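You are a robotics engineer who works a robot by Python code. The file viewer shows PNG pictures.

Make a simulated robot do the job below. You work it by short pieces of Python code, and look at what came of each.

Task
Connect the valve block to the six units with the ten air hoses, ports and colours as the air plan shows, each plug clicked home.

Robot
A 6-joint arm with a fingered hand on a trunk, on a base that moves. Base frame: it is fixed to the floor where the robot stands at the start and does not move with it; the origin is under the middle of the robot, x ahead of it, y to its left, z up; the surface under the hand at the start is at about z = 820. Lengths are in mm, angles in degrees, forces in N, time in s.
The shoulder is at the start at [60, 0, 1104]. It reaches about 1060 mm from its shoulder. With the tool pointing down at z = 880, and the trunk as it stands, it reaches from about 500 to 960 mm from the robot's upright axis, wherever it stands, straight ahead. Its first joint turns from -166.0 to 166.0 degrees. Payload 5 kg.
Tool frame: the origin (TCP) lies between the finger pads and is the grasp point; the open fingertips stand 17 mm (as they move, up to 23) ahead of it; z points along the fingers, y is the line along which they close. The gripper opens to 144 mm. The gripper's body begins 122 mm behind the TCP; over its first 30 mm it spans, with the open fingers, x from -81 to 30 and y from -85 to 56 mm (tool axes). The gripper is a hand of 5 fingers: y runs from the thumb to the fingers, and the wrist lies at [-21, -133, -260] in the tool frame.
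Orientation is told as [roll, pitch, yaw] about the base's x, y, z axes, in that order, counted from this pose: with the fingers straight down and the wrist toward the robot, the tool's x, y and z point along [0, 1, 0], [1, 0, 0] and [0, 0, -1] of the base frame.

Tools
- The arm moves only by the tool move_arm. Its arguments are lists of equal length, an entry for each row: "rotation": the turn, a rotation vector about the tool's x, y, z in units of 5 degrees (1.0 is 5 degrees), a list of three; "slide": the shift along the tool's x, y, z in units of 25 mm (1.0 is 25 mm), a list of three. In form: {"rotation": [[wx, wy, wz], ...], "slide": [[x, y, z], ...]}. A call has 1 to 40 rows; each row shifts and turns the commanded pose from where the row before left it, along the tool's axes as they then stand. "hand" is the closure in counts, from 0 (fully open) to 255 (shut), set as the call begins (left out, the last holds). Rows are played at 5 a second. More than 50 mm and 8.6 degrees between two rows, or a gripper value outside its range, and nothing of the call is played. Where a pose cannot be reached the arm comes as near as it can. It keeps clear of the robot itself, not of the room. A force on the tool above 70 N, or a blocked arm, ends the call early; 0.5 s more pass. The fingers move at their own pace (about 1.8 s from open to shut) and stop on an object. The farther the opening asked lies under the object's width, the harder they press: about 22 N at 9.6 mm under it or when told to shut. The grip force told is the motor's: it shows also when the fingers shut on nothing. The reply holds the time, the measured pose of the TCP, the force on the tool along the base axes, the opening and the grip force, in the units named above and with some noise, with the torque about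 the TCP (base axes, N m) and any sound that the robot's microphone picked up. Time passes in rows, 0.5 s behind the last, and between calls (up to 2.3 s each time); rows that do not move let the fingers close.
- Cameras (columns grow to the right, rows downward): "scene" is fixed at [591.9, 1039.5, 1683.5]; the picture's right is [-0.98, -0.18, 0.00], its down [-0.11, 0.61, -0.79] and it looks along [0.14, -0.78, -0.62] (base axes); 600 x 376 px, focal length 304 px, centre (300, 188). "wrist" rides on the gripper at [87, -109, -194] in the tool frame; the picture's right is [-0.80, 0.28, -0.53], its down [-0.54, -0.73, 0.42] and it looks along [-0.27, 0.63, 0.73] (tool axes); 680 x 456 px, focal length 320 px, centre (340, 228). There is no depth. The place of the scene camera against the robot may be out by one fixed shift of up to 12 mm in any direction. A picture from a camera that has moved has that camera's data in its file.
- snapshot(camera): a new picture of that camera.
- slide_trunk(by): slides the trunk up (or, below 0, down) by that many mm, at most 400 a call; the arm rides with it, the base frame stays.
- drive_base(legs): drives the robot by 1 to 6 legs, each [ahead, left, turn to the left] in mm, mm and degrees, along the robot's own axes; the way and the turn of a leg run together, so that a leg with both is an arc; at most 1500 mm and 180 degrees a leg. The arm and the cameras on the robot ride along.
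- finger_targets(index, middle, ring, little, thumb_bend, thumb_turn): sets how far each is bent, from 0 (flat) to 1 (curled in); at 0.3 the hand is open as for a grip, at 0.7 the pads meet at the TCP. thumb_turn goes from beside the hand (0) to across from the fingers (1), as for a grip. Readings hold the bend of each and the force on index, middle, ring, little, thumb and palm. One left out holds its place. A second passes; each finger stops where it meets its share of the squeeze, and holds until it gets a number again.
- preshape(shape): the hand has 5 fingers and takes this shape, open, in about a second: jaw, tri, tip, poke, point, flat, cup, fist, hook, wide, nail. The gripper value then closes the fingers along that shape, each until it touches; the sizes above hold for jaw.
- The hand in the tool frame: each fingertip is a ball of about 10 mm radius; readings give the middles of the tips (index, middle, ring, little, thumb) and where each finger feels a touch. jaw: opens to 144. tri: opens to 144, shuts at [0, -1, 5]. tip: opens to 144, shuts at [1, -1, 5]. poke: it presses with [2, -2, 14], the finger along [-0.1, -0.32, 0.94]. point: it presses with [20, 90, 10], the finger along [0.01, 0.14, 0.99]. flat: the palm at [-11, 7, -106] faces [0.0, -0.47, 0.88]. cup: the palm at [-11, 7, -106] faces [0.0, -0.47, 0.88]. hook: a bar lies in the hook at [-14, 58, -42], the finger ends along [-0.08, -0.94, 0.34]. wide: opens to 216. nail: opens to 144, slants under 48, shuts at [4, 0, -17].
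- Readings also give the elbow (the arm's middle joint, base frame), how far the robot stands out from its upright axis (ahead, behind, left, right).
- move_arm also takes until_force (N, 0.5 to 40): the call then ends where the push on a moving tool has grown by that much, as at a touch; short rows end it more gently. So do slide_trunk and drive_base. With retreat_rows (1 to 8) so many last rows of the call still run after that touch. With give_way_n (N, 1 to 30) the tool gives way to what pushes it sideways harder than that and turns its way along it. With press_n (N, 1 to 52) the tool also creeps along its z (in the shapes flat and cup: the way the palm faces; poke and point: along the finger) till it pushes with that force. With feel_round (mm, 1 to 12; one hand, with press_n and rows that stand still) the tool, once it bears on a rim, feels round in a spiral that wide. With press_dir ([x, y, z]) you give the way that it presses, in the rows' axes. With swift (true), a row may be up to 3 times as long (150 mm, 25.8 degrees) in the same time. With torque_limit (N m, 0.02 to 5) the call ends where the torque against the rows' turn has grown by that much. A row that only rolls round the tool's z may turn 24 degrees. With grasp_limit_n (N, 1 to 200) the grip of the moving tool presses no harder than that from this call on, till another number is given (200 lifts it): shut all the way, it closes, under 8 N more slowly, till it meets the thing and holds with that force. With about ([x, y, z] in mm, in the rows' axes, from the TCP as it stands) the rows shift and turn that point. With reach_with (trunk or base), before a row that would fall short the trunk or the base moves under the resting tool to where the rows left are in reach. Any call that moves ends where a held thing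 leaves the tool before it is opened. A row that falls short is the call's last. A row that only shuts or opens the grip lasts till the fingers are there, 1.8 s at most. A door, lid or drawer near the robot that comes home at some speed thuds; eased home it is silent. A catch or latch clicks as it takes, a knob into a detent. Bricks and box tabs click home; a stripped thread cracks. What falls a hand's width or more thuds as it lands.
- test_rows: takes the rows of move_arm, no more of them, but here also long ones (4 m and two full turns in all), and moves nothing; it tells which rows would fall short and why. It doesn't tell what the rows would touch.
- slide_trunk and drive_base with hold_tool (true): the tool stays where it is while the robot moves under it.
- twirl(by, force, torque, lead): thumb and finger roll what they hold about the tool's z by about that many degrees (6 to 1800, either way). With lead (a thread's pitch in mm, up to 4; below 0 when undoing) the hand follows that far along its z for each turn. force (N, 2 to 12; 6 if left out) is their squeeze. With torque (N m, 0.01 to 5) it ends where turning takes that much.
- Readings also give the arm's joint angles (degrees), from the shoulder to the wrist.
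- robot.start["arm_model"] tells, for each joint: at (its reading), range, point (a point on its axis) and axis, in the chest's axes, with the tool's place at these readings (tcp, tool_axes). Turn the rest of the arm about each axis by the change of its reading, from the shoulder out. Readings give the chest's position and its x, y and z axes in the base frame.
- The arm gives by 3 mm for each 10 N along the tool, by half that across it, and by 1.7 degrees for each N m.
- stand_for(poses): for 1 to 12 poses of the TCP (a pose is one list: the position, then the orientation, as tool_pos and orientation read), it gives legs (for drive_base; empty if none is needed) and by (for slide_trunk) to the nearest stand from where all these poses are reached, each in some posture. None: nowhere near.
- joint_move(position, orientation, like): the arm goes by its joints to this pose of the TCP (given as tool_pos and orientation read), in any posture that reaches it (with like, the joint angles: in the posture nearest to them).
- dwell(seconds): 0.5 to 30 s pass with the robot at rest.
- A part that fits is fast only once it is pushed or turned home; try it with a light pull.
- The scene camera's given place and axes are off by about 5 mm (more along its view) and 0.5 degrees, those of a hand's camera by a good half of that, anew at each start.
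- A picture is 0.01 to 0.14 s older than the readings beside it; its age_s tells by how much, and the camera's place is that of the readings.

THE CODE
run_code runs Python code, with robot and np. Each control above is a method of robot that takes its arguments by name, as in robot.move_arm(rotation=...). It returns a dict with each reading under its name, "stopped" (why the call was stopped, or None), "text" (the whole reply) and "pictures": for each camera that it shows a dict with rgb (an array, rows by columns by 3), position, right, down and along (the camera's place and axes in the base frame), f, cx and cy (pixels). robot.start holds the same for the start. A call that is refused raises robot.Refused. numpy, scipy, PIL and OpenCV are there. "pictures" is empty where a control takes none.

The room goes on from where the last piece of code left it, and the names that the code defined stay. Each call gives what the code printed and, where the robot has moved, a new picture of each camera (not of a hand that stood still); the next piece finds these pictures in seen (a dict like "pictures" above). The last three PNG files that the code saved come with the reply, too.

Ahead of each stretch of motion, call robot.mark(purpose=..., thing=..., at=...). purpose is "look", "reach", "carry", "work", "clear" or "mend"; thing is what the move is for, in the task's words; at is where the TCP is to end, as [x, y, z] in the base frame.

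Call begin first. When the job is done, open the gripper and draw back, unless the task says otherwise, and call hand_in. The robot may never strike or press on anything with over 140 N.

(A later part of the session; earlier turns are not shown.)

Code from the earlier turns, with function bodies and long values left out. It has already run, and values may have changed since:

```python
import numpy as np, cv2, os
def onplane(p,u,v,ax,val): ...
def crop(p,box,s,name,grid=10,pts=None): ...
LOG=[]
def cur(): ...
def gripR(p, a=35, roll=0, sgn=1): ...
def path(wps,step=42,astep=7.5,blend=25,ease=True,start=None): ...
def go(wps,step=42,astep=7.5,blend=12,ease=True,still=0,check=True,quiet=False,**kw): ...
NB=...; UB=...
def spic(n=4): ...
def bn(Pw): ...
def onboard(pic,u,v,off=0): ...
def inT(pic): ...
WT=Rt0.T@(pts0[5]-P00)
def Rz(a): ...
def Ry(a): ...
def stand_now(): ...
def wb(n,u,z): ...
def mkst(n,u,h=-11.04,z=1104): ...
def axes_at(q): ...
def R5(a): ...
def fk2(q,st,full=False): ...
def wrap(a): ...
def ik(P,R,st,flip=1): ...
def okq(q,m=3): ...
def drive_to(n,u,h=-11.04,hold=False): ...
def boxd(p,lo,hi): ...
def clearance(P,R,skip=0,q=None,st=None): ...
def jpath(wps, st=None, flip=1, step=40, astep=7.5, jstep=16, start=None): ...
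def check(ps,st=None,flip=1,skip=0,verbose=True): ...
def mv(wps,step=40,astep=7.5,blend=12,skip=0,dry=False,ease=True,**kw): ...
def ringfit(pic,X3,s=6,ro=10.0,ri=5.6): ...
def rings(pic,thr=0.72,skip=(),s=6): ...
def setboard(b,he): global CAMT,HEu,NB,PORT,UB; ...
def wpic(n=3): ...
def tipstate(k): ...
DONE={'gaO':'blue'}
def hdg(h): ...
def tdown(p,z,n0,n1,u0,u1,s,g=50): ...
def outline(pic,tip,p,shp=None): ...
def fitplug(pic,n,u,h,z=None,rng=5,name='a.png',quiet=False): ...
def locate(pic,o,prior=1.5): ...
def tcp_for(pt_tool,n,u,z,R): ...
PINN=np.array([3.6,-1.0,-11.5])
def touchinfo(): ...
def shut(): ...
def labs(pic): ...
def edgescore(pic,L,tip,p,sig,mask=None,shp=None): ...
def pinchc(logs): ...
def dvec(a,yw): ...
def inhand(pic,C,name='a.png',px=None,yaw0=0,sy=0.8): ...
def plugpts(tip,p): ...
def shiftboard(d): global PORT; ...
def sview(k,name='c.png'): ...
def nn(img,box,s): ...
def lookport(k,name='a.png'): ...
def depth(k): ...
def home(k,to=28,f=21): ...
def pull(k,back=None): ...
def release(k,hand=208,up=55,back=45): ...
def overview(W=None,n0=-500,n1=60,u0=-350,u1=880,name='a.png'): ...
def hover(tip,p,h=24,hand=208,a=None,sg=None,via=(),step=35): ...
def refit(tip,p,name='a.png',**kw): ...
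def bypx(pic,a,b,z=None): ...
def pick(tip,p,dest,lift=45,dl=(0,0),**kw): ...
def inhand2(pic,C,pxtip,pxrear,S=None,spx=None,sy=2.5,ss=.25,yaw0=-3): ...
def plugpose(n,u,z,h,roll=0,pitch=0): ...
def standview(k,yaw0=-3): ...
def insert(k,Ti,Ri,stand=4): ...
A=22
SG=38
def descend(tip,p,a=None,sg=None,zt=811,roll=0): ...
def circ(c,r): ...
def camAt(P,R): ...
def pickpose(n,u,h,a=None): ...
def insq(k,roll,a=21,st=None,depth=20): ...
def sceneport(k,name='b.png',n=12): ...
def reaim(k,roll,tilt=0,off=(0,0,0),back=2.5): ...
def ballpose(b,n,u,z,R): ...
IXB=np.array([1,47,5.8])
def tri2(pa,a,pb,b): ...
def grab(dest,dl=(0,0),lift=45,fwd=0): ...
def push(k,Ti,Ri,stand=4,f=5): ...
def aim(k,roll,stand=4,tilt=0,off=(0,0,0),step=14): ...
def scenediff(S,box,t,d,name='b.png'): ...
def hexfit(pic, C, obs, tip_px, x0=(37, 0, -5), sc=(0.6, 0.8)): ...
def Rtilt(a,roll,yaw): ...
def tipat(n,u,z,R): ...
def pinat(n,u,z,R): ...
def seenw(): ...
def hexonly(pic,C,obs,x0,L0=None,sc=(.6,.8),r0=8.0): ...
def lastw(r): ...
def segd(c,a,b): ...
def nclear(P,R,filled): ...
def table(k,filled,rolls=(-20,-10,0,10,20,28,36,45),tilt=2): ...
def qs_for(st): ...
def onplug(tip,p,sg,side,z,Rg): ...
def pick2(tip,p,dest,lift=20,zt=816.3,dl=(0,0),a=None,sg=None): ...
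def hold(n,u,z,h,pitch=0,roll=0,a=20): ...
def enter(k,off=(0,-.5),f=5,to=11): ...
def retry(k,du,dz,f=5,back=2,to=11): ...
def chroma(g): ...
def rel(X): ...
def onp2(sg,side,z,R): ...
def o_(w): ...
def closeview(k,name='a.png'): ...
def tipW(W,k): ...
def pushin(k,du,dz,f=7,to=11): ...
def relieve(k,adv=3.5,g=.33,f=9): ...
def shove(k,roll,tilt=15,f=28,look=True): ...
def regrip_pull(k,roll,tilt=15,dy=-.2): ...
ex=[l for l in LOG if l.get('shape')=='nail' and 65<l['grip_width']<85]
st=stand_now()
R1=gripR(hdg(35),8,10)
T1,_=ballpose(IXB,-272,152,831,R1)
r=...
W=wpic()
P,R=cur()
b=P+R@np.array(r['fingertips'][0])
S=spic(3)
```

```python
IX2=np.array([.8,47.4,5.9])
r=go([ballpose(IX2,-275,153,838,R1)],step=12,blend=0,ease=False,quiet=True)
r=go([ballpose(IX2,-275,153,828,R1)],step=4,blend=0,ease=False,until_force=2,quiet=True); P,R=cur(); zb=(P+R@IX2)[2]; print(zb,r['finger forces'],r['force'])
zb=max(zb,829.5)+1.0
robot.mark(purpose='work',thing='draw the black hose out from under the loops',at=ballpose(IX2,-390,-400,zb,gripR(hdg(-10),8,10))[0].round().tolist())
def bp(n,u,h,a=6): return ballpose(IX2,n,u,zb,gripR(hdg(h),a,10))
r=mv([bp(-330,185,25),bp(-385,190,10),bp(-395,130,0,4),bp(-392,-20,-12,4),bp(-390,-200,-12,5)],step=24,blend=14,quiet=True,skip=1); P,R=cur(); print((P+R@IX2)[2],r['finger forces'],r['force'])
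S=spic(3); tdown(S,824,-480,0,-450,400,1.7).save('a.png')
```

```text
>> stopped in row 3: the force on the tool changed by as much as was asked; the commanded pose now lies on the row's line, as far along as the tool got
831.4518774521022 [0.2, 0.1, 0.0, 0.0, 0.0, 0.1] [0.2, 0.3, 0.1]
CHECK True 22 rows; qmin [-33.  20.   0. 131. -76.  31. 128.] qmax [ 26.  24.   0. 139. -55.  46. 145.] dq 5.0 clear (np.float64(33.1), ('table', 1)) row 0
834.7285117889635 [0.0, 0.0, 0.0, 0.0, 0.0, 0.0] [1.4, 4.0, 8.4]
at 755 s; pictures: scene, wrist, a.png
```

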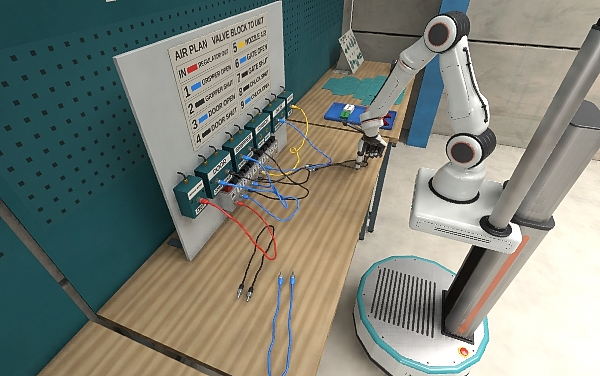

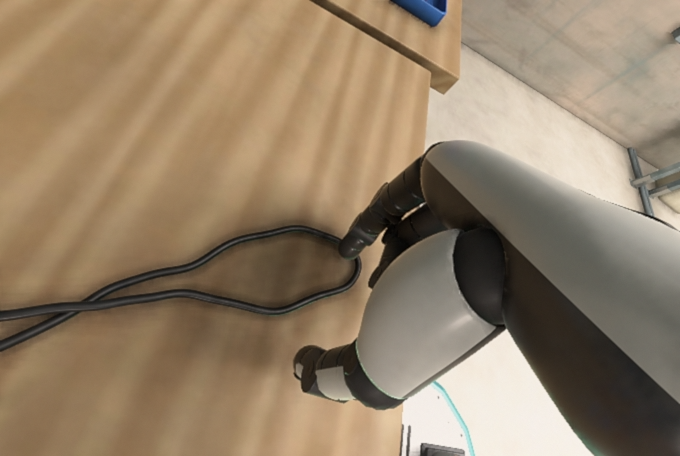

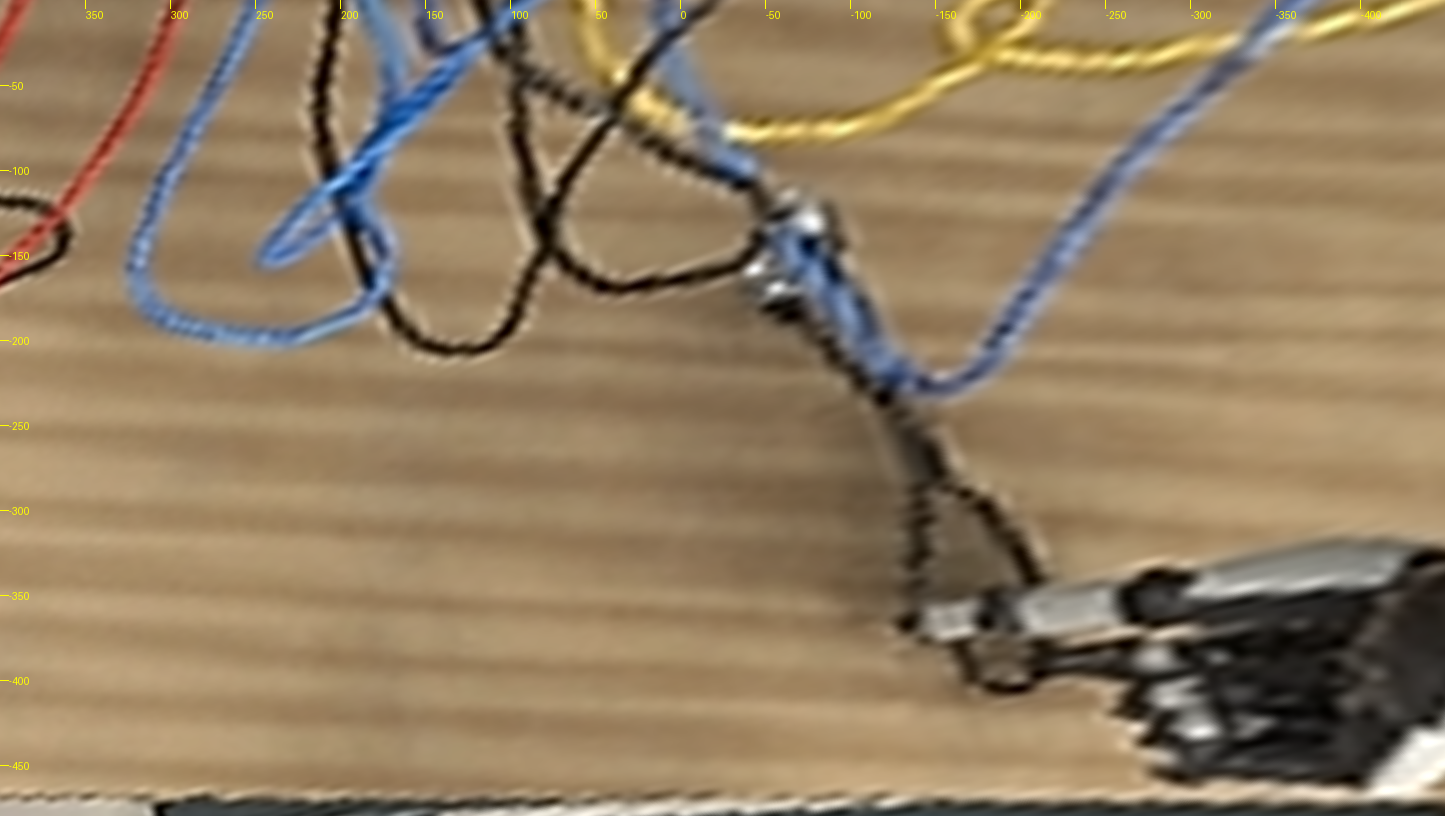

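```python
P,R=cur(); b=bn(P+R@IX2); print(b)
R1=gripR(hdg(-12),5,10)
r=go([ballpose(IX2,b[0]+3,b[1]+13,833.5,R1)],step=7,blend=0,ease=False,quiet=True); print((cur()[0]+cur()[1]@IX2)[2],r['force'])
r=go([ballpose(IX2,b[0]+3,b[1]+13,828,R1)],step=2.5,blend=0,ease=False,until_force=2,quiet=True); P,R=cur(); zb=(P+R@IX2)[2]; print(zb,r['force'],r['finger forces'])
W=wpic(1); crop(W,(290,190,400,300),7,'b.png')
```

```text
[-390.34 -200.47  834.73]
831.0332419339661 [1.5, -1.1, 1.5]
   >> stopped in row 1: the force on the tool changed by as much as was asked; the commanded pose now lies on the row's line, as far along as the tool got
831.5332419339661 [-0.6, 0.5, 2.1] [2.0, 0.0, 0.0, 0.0, 0.0, 0.1]
at 758 s; pictures: scene, wrist, b.png
```

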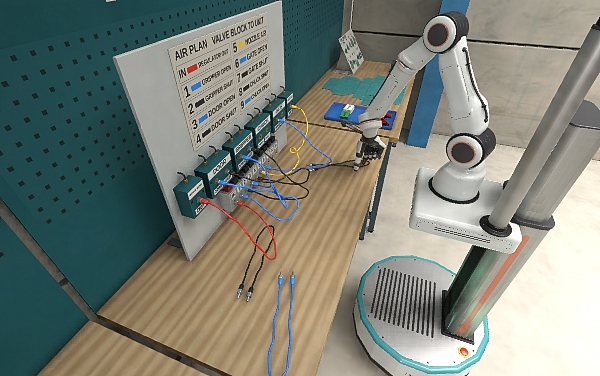

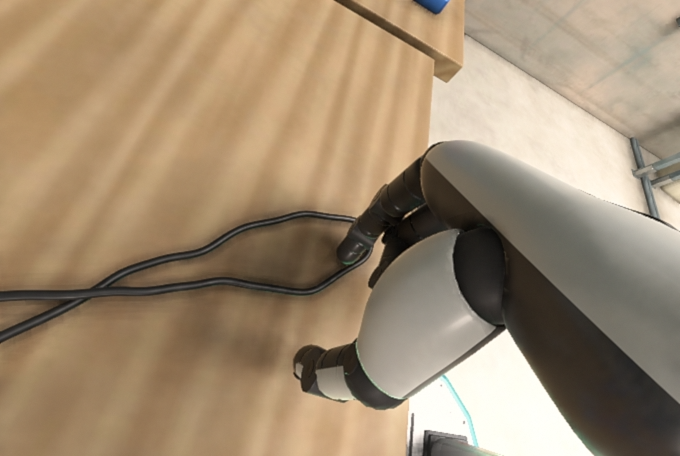

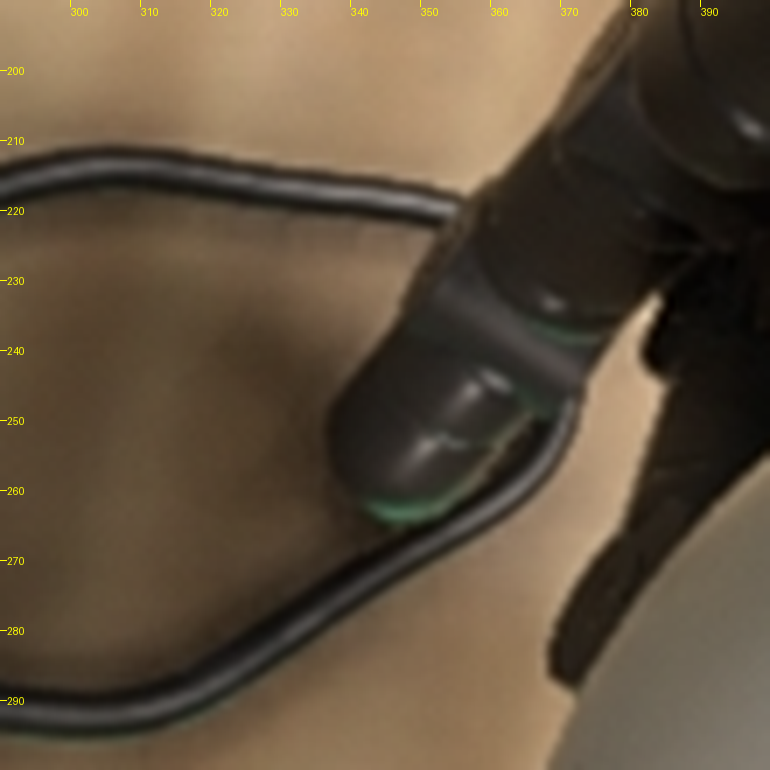

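```python
zb=832.0
r=mv([bp(-398,-235,15,3),bp(-402,-320,45,2),bp(-402,-450,60,2)],step=22,blend=14,quiet=True,skip=1); P,R=cur(); print((P+R@IX2)[2],r['finger forces'],r['force'])
S=spic(3); tdown(S,824,-480,0,-550,300,1.7).save('a.png'); W=wpic(2); tdown(W,824,-480,-60,-520,0,2.5).save('b.png')
```

```text
CHECK False 16 rows; qmin [  26.   22.    0.   97. -140.    2.  -94.] qmax [ 67.  42.   0. 135.  91.  31. 147.] dq 241.0 clear (np.float64(33.2), ('table', 1)) row 0
TEST: would fall short: row 8, 9, 10, 11, 12 (row 8: the arm can't take that pose from this posture; short by 20.0 mm and 6.0 degrees; another posture of the arm reaches the last pose; with reach_with the robot looks for a place from which the rows are in reach)
Traceback (most recent call last):
  File "code258", line 2, in <module>
    r=mv([bp(-398,-235,15,3),bp(-402,-320,45,2),bp(-402,-450,60,2)],step=22,blend=14,quiet=True,skip=1); P,R=cur(); print((P+R@IX2)[2],r['finger forces'],r['force'])
  File "code32", line 47, in mv
    assert ok,'not played'
           ^^
AssertionError: not played
at 758 s; pictures: scene, wrist
```

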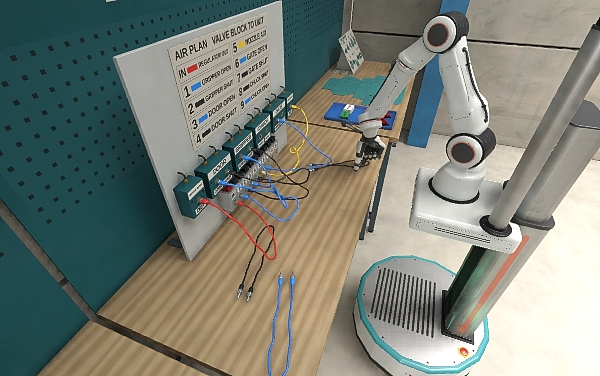

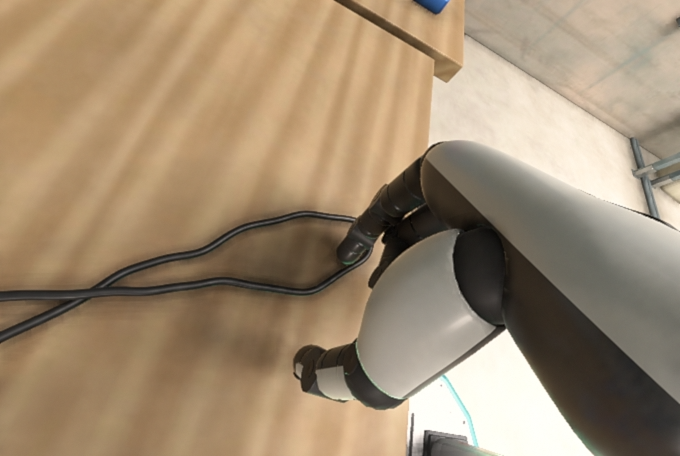

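```python
st=stand_now()
def bp(n,u,h,a=6,roll=10): return ballpose(IX2,n,u,zb,gripR(hdg(h),a,roll))
for a,roll in [(15,5),(22,5),(22,10),(5,4),(12,4)]:
    print(a,roll,[ik(*bp(n,u,h,a,roll),st)[4:].round(0).tolist() for n,u,h in [(-398,-235,-5),(-400,-280,15),(-402,-320,30),(-402,-390,45),(-402,-450,50)]])
for h in (20,35,50,65): print(h,ik(*pickpose(-235,-170,h),st).round(0))
```

```text
15 5 [[-123.0, 28.0, 173.0], [-177.0, 20.0, -163.0], [128.0, 19.0, -130.0], [73.0, 28.0, -99.0], [54.0, 36.0, -90.0]]
22 5 [[-147.0, 33.0, -164.0], [161.0, 27.0, -144.0], [115.0, 27.0, -121.0], [69.0, 36.0, -98.0], [52.0, 44.0, -90.0]]
22 10 [[-147.0, 24.0, -161.0], [149.0, 19.0, -128.0], [96.0, 23.0, -99.0], [55.0, 36.0, -82.0], [41.0, 46.0, -78.0]]
5 4 [[-94.0, 32.0, 140.0], [-132.0, 20.0, 154.0], [174.0, 12.0, -172.0], [90.0, 16.0, -112.0], [63.0, 23.0, -95.0]]
12 4 [[-114.0, 30.0, 163.0], [-164.0, 20.0, -175.0], [141.0, 17.0, -142.0], [80.0, 25.0, -105.0], [59.0, 32.0, -93.0]]
20 [  29.   38.    0.  125. -166.   30. -163.]
35 [  36.   38.    0.  123.  160.   28. -147.]
50 [  41.   40.    0.  118.  125.   29. -130.]
65 [  45.   44.    0.  111.   93.   34. -116.]
at 758 s; pictures: none, as the robot has not moved
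```

```python
r=mv([bp(-398,-235,-30,9),bp(-402,-310,-52,12),bp(-402,-420,-55,12)],step=22,blend=14,quiet=True,skip=1); P,R=cur(); print((P+R@IX2)[2],r['finger forces'],r['force'])
S=spic(3); tdown(S,824,-480,0,-550,300,1.7).save('a.png'); crop(S,(290,120,390,190),12,'b.png')
```

```text
CHECK True 13 rows; qmin [ 25.  25.   0.  95. -70.  34. 125.] qmax [ 43.  44.   0. 131. -57.  52. 137.] dq 4.0 clear (np.float64(33.2), ('table', 1)) row 0
831.6763507301797 [1.9, 0.0, 0.0, 0.0, 0.0, 0.0] [0.1, 0.3, 2.5]
at 761 s; pictures: scene, wrist, a.png, b.png
```

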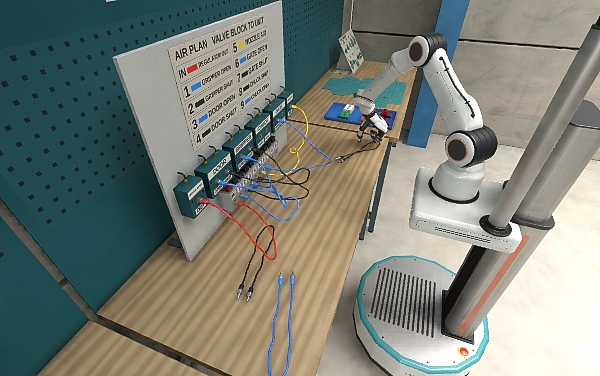

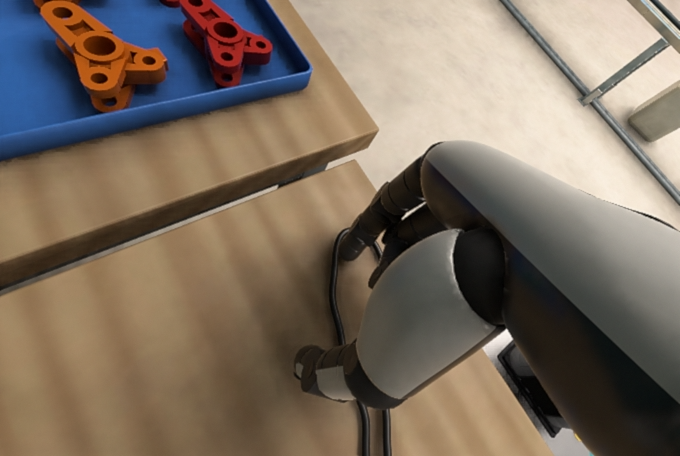

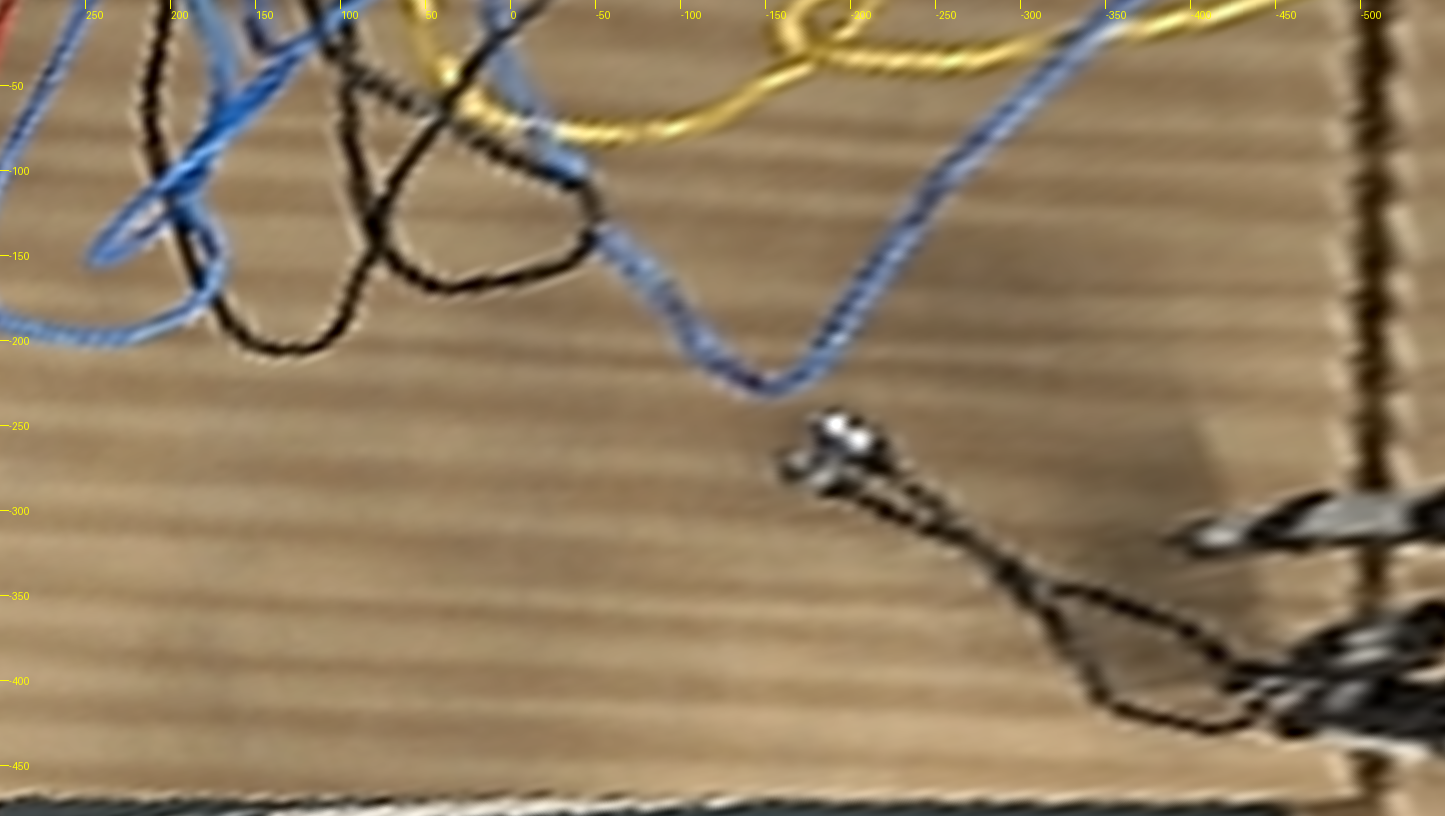

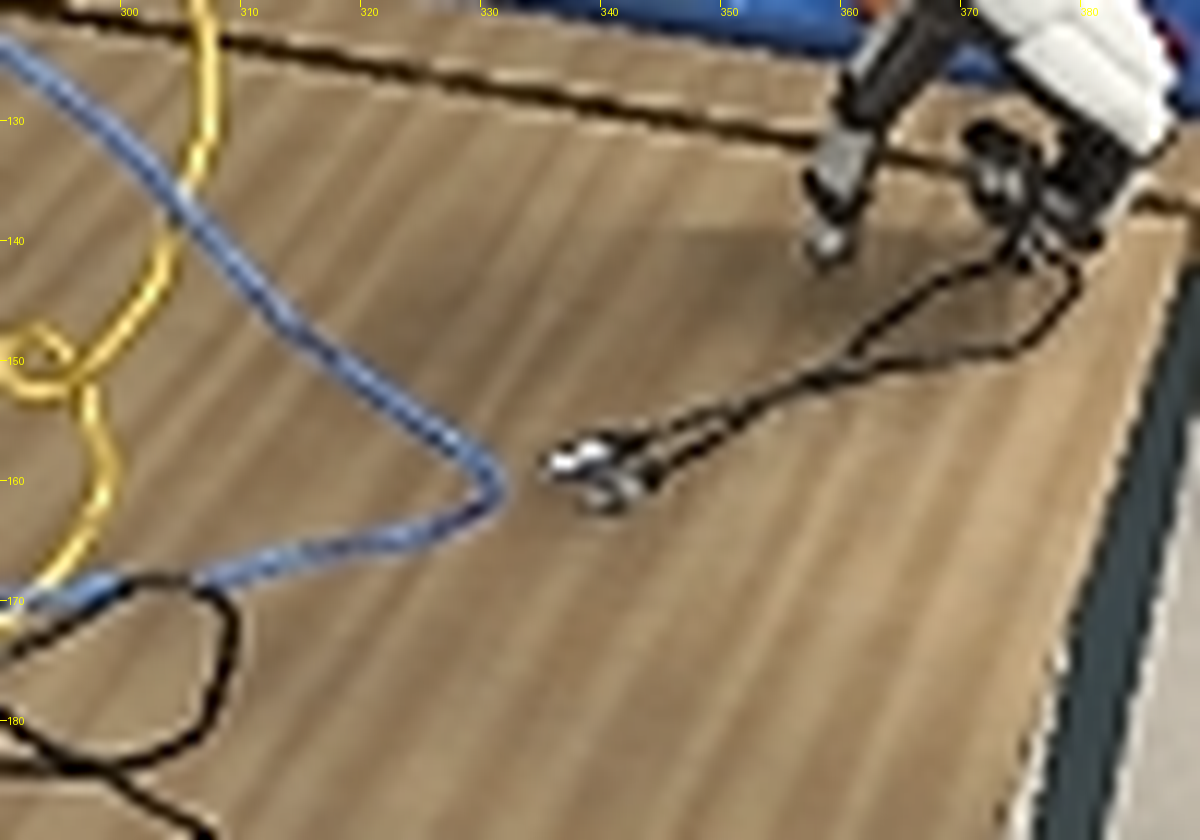

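```python
P,R=cur(); R1=gripR(hdg(60),22,8); T1,_=ballpose(IX2,-252,-172,862,R1)
robot.mark(purpose='reach',thing='black hose plug',at=pickpose(-258,-200,50)[0].round().tolist())
w=[(P+[0,0,25]+6*UB,R),(P+[0,0,75]+20*UB+25*NB,R),(T1+[0,0,60]-50*UB,R1,'j'),(T1,R1)]
d_=jpath(w); ps=path(d_,38,9,20); print(len(ps)); print([bn(p[0]).round(0).tolist() for p in ps[::2]]); print(mv(w,step=38,astep=8.3,blend=20,dry=True,skip=1))
```

```text
19
[[-363.0, -388.0, 865.0], [-339.0, -351.0, 912.0], [-335.0, -300.0, 900.0], [-329.0, -253.0, 897.0], [-320.0, -215.0, 903.0], [-311.0, -189.0, 913.0], [-303.0, -178.0, 922.0], [-296.0, -183.0, 930.0], [-293.0, -186.0, 916.0], [-294.0, -151.0, 874.0]]
CHECK True 20 rows; qmin [ 41.  26.   0.  95. -55.  29. -89.] qmax [ 48.  41.   0. 121.  75.  60. 122.] dq 17.0 clear (np.float64(53.2), ('table', 1)) row 0
True
at 761 s; pictures: scene, wrist
```

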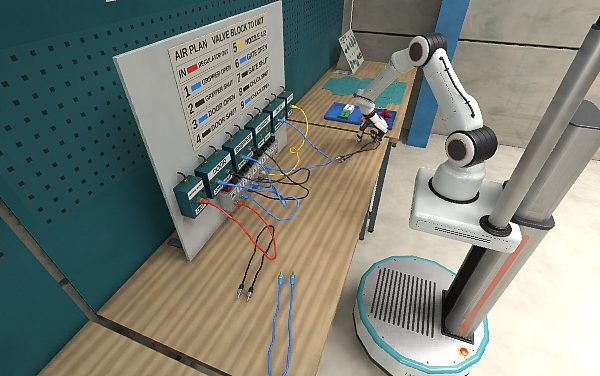

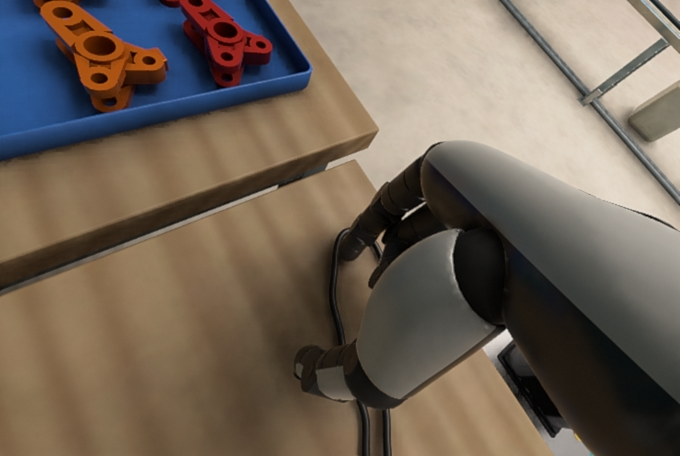

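```python
r=mv(w,step=38,astep=8.3,blend=20,skip=1,still=1,quiet=True)
W=wpic(); crop(W,(280,200,420,340),7,'a.png'); tdown(W,827,-380,-180,-330,-100,5).save('b.png'); P,R=cur(); print(bn(P+R@IX2))
```

```text
CHECK True 20 rows; qmin [ 41.  26.   0.  95. -55.  29. -89.] qmax [ 48.  41.   0. 121.  75.  60. 122.] dq 17.0 clear (np.float64(53.2), ('table', 1)) row 0
[-252.23 -170.02  860.92]
at 765 s; pictures: scene, wrist, a.png, b.png
```

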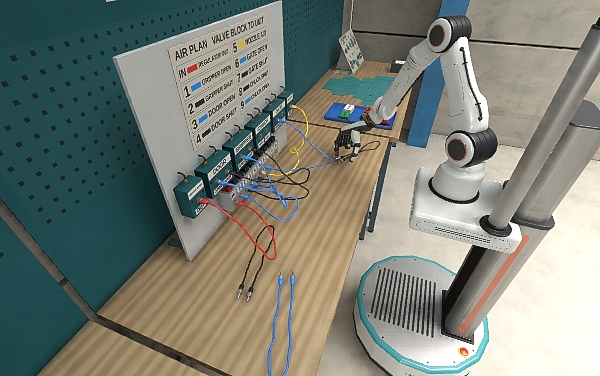

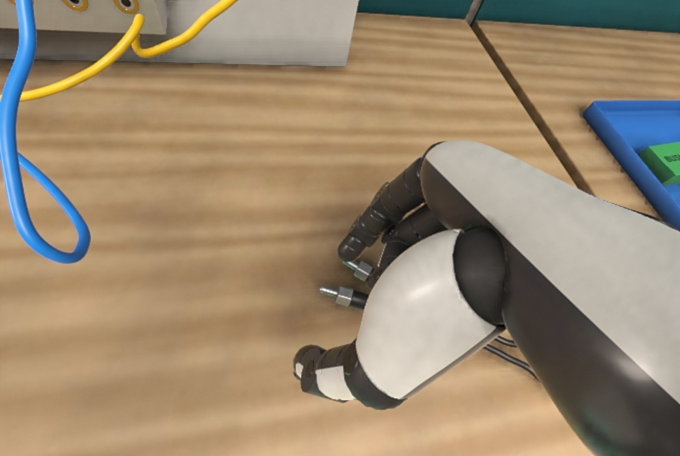

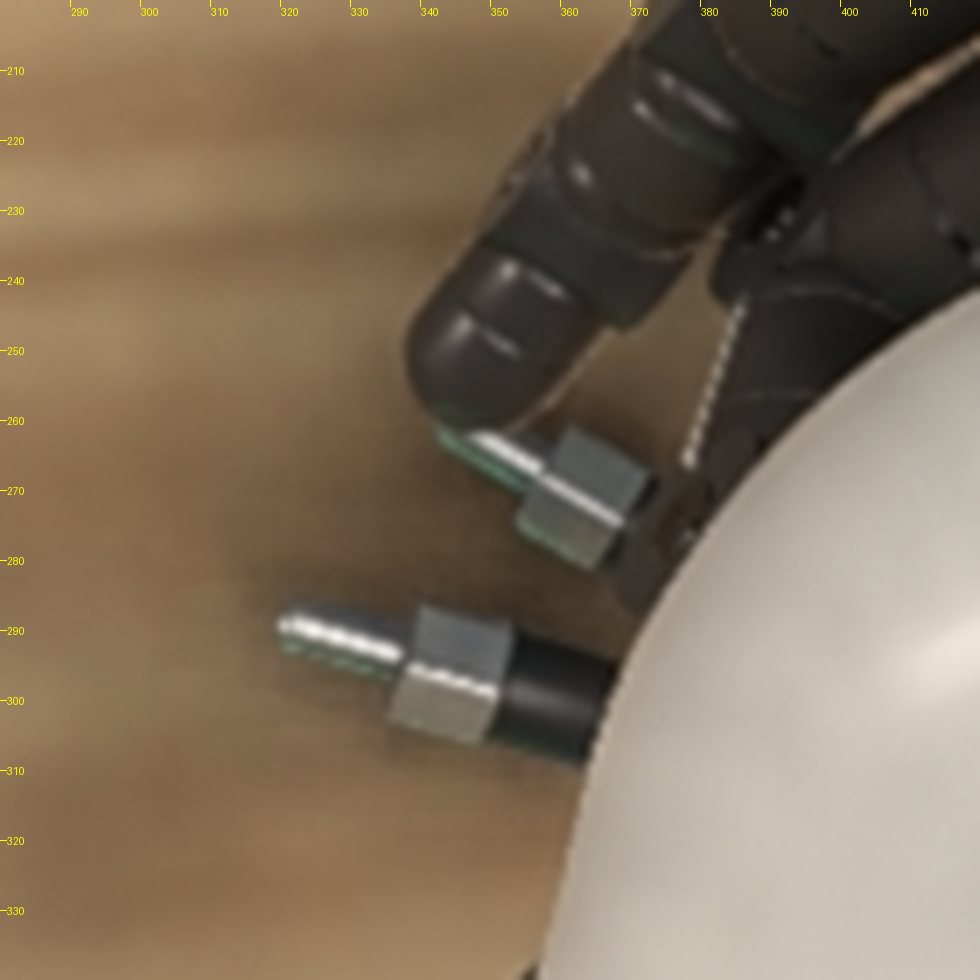

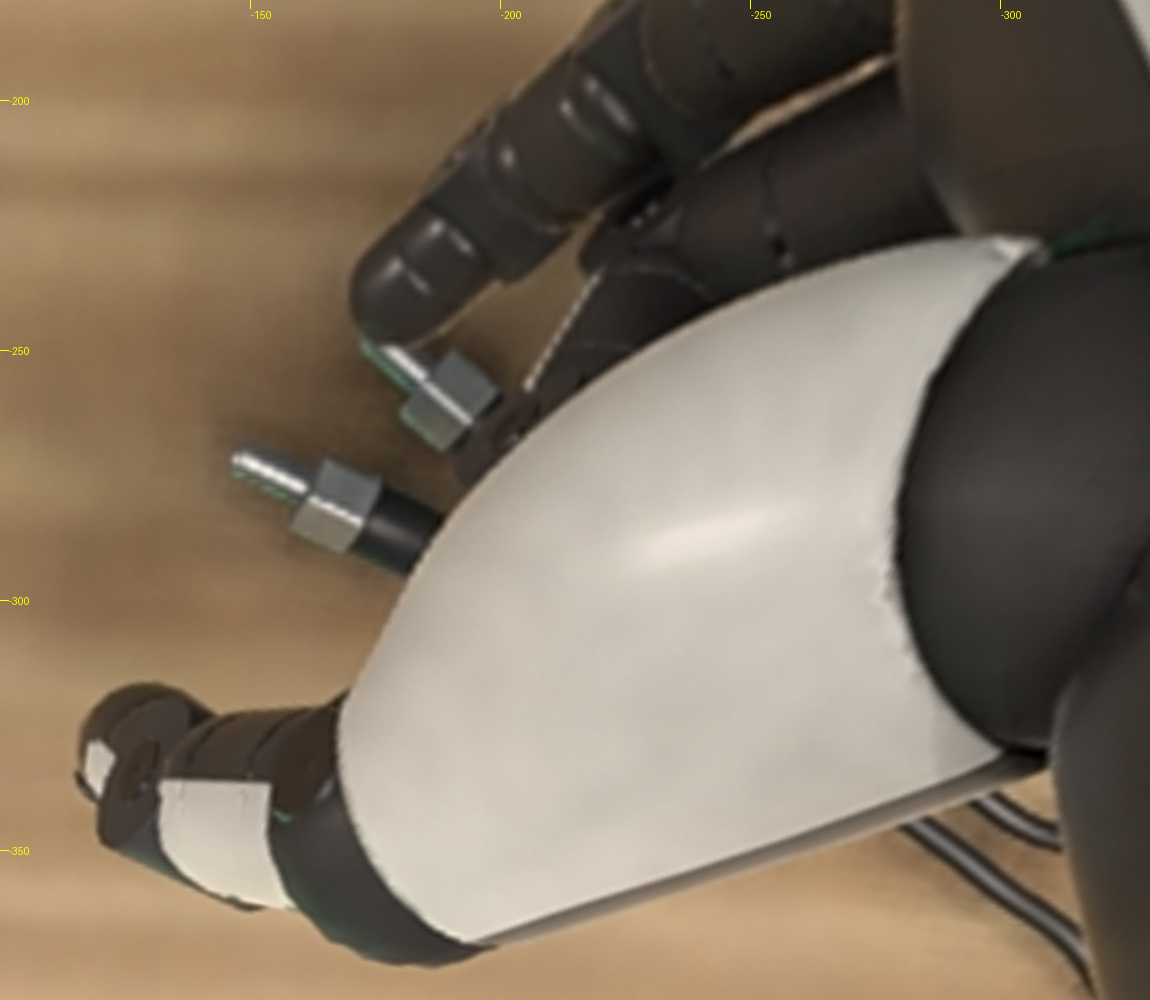

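```python
t_,p_=bypx(W,(343,260),(368,274)); tK,pK=t_,hdg(50)
R2=gripR(hdg(66),22,8)
r=go([ballpose(IX2,-261,-168,843,R1)],step=12,blend=0,ease=False,quiet=True)
r=go([ballpose(IX2,-261,-168,833.5,R1)],step=4,blend=0,ease=False,until_force=2.5,quiet=True); P,R=cur(); print((P+R@IX2)[2],r['finger forces'])
Rg=gripR(pK,A); T=tK-SG*pK-Rg@PINN
r=mv([ballpose(IX2,-305,-156,833.5,R1),ballpose(IX2,-350,-158,833.5,R2),ballpose(IX2,-349,-158,862,R2)],step=15,blend=6,quiet=True,skip=1)
r=hover(tK,pK,h=24)
W=wpic(); crop(W,(230,220,420,400),5,'a.png'); tdown(W,827,-400,-180,-330,-80,4).save('b.png')
```

```text
by pixels: middle [-263.4 -192.8  827.5] heading 50.4 len 26.6
831.2994626280866 [0.4, 0.1, 0.0, 0.1, 0.0, 0.0]
CHECK True 9 rows; qmin [  46.   24.    0.  123.   69.   29. -110.] qmax [  55.   32.    0.  131.   87.   36. -100.] dq 4.0 clear (np.float64(30.7), ('table', 1)) row 0
CHECK True 6 rows; qmin [  46.   25.    0.  120.   76.   28. -124.] qmax [  54.   36.    0.  131.  115.   35. -107.] dq 10.0 clear (np.float64(24.2), ('table', 1)) row 5
at 772 s; pictures: scene, wrist, a.png, b.png
```

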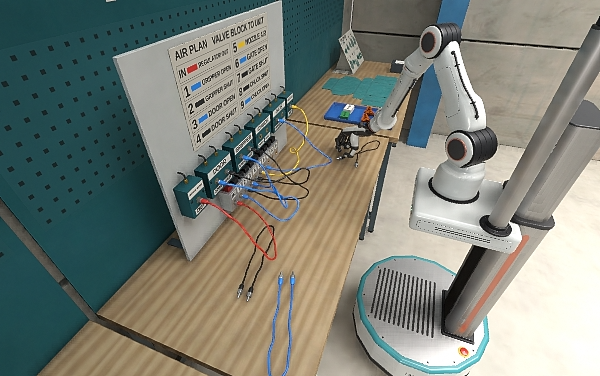

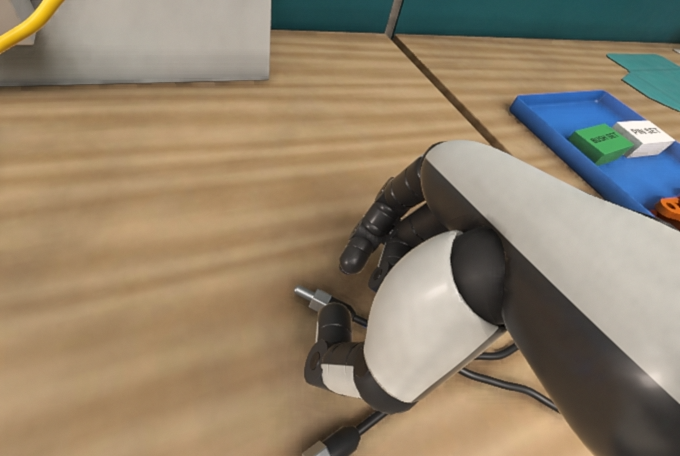

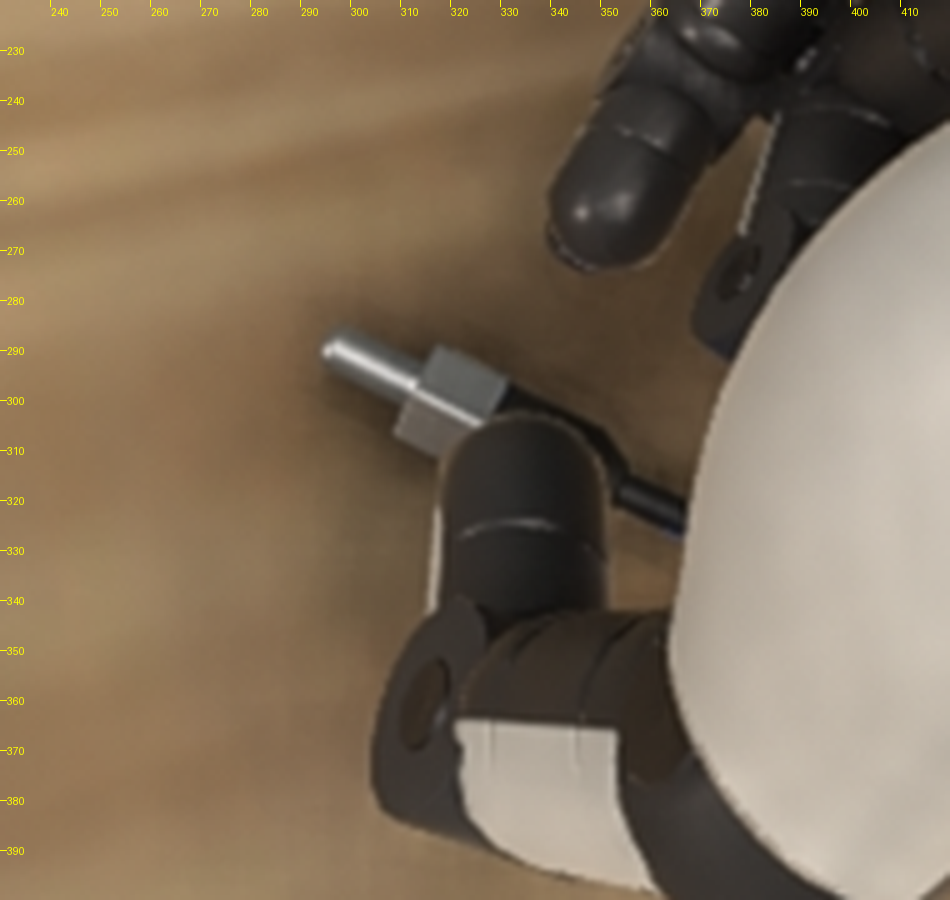

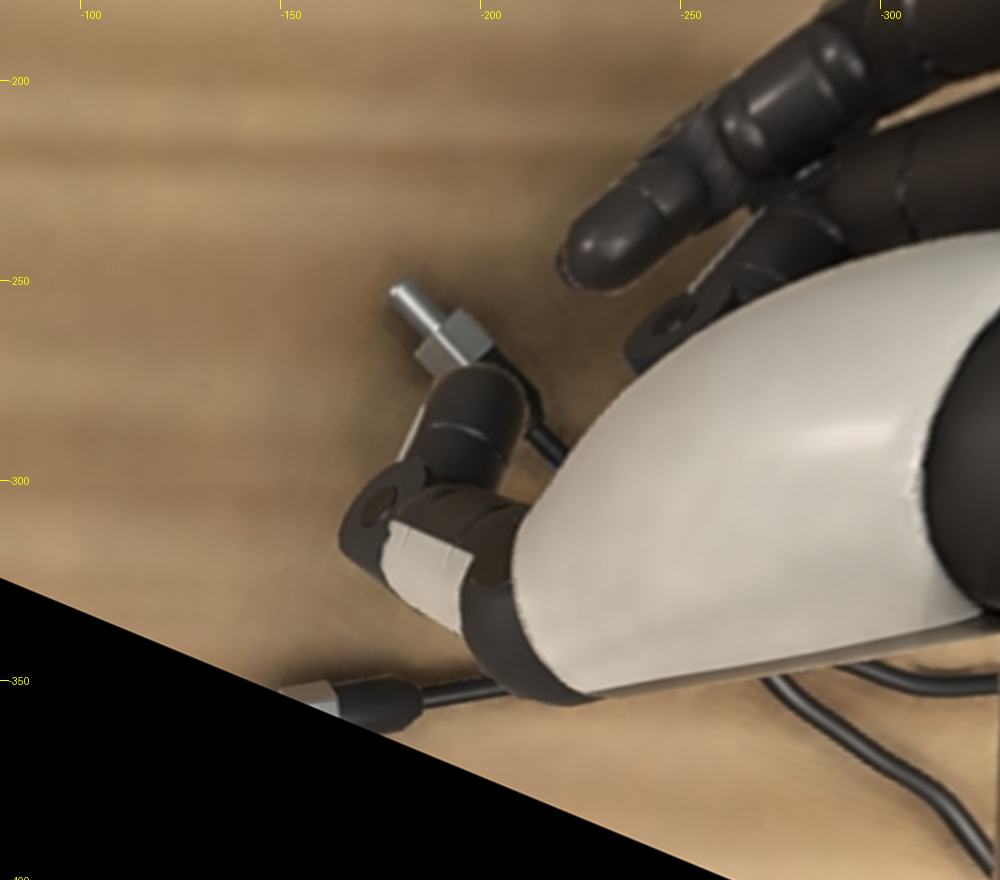

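```python
t_,p_=bypx(W,(294.5,288.5),(353,317)); m=bn(t_-26*p_); tK,pK=fitplug(W,m[0],m[1],np.degrees(np.arctan2(p_@UB,p_@NB)),rng=2.5)
print(ik(*onplug(tK,pK,38,0,817,gripR(pK,A)),stand_now()))
r=pick2(tK,pK,'v7',lift=35,zt=816.8)
tipT=np.array([41.,-1.5,-1.]); dirT=dvec(13,0)
w=[o_(hold(-300,-200,1060,45,15,8,a=16)),o_(hold(-310,-130,1290,20,22,8,a=15)),o_(hold(-300,10,1230,0,15,5,a=15)),o_(hold(-230,70,1090,0,5,18,a=15))]
print(mv(w,step=36,blend=25,dry=True))
```

```text
by pixels: middle [-269.9 -196.   827.5] heading 44.3 len 49.5
plug middle n,u,heading [-270.2 -195.7   41.7] score 9.36
[  44.35   38.08    0.    123.2   135.91   29.84 -137.19]
down [-2.58 -2.05 -2.3 ] [-0.5, -0.7, 0.0] [0.0, 0.0, 0.0, 0.0, 0.0, 0.1]
shut 818.6 6.7 [3.6, 0.0, 0.0, 0.0, 3.7, 0.0] [[1.5, 5.0, -11.0], None, None, None, [4.0, -9.5, -9.9]]
up 5.2 [9.7, 0.0, 0.0, 0.0, 8.9, 0.1] [[3.5, 4.0, -9.0], None, None, None, [6.9, -8.1, -10.1]]
CHECK True 22 rows; qmin [  -2.  -22.    0.  118.  -55.   29. -125.] qmax [ 53.  30.   0. 127. 124.  63. 104.] dq 22.0 clear (np.float64(56.9), ('table', 1)) row 0
True
at 777 s; pictures: scene, wrist, a.png
```

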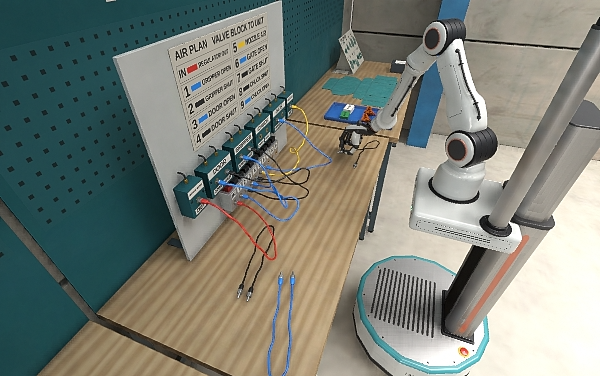

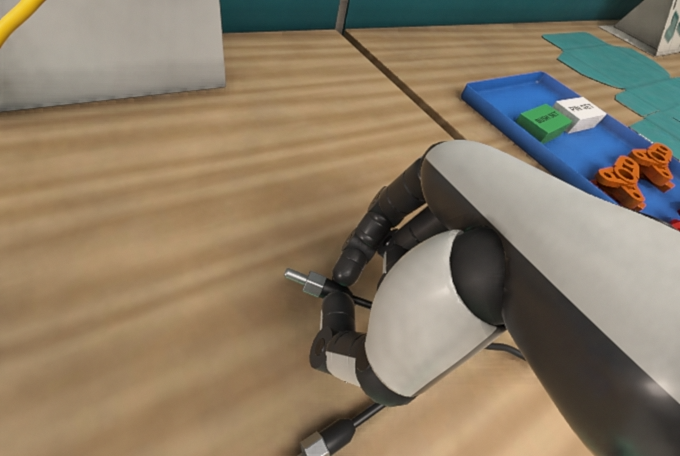

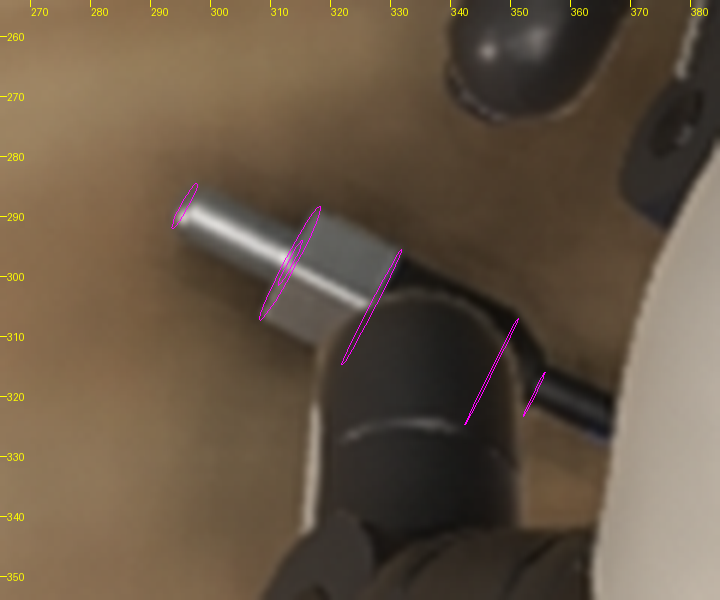

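```python
r=mv(w[:3],step=32,blend=25,still=1,quiet=True); print(r['finger forces'],r['touch'])
S=spic(3); crop(S,(240,60,420,220),6.5,'a.png',grid=20); W=wpic(2); o=rings(W,0.7,skip=DONE); d=locate(W,o) if o else np.zeros(3); print(d)
```

```text
CHECK True 19 rows; qmin [  -2.  -23.    0.  118.  -59.   29. -126.] qmax [ 53.  31.   0. 128. 124.  65. 103.] dq 20.0 clear (np.float64(55.3), ('table', 1)) row 0
[10.8, 0.0, 0.0, 0.0, 9.8, 0.0] [[2.2, 5.9, -7.9], None, None, None, [2.5, -7.6, -9.7]]
    v7 [-0.5  0.8] 0.92    v8 [-0.5  0.8] 0.91    v9 [-0.5  0.8] 0.9    chS [-0.5  0.8] 0.89    gaS [-0.2  0.5] 0.86
[-0.02  1.01 -0.12]
at 782 s; pictures: scene, wrist, a.png
```

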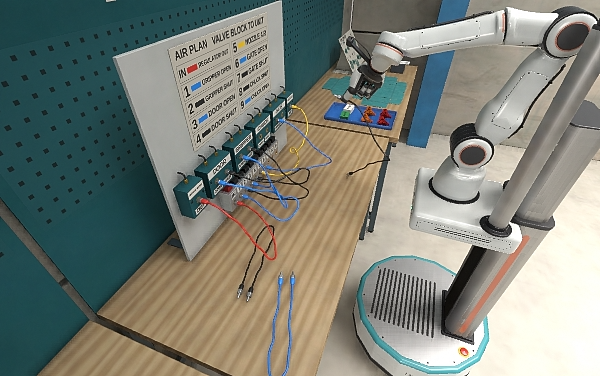

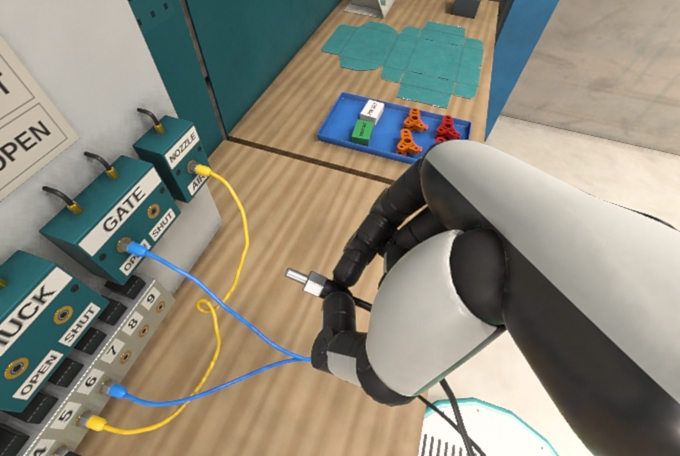

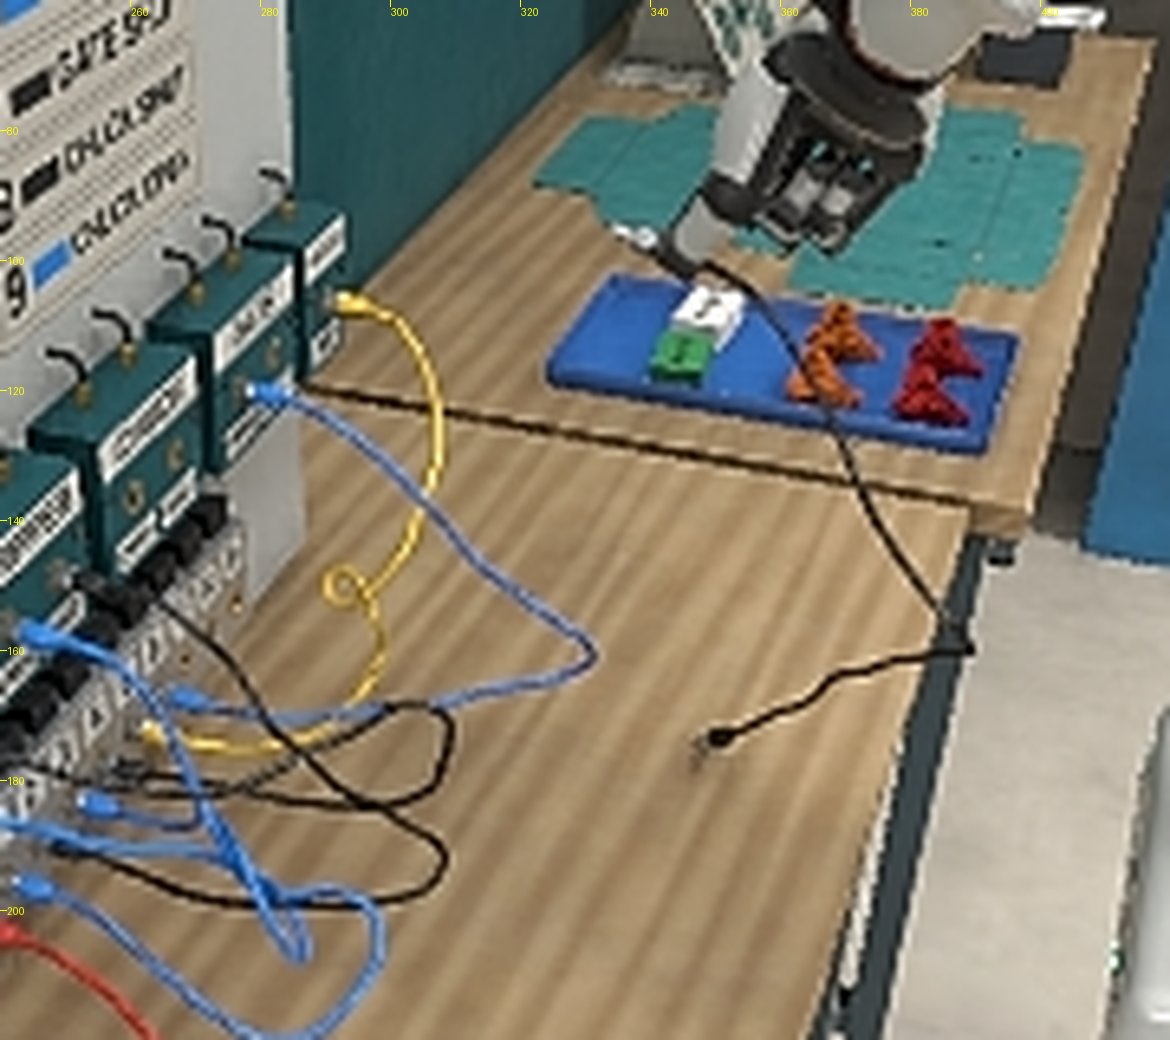

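```python
shiftboard(d*.5); k='v7'
r=mv([o_(hold(-295,150,1220,0,12,5,a=15)),o_(hold(-290,270,1185,-5,10,8,a=15)),o_(hold(-255,175,1105,0,5,15,a=15))],step=32,blend=25,still=1,quiet=True); print(r['finger forces'],r['touch'])
S=spic(3); crop(S,(240,80,420,240),6.5,'a.png',grid=20)
```

```text
CHECK True 13 rows; qmin [-35. -23.   0. 113. -67.  65. 104.] qmax [ -6.  -1.   0. 128. -51.  91. 124.] dq 7.0 clear (np.float64(245.7), ('units', 1)) row 12
[16.3, 0.0, 0.0, 0.1, 15.6, 0.0] [[3.2, 5.0, -8.8], None, None, None, [3.7, -9.4, -9.2]]
at 786 s; pictures: scene, wrist, a.png
```

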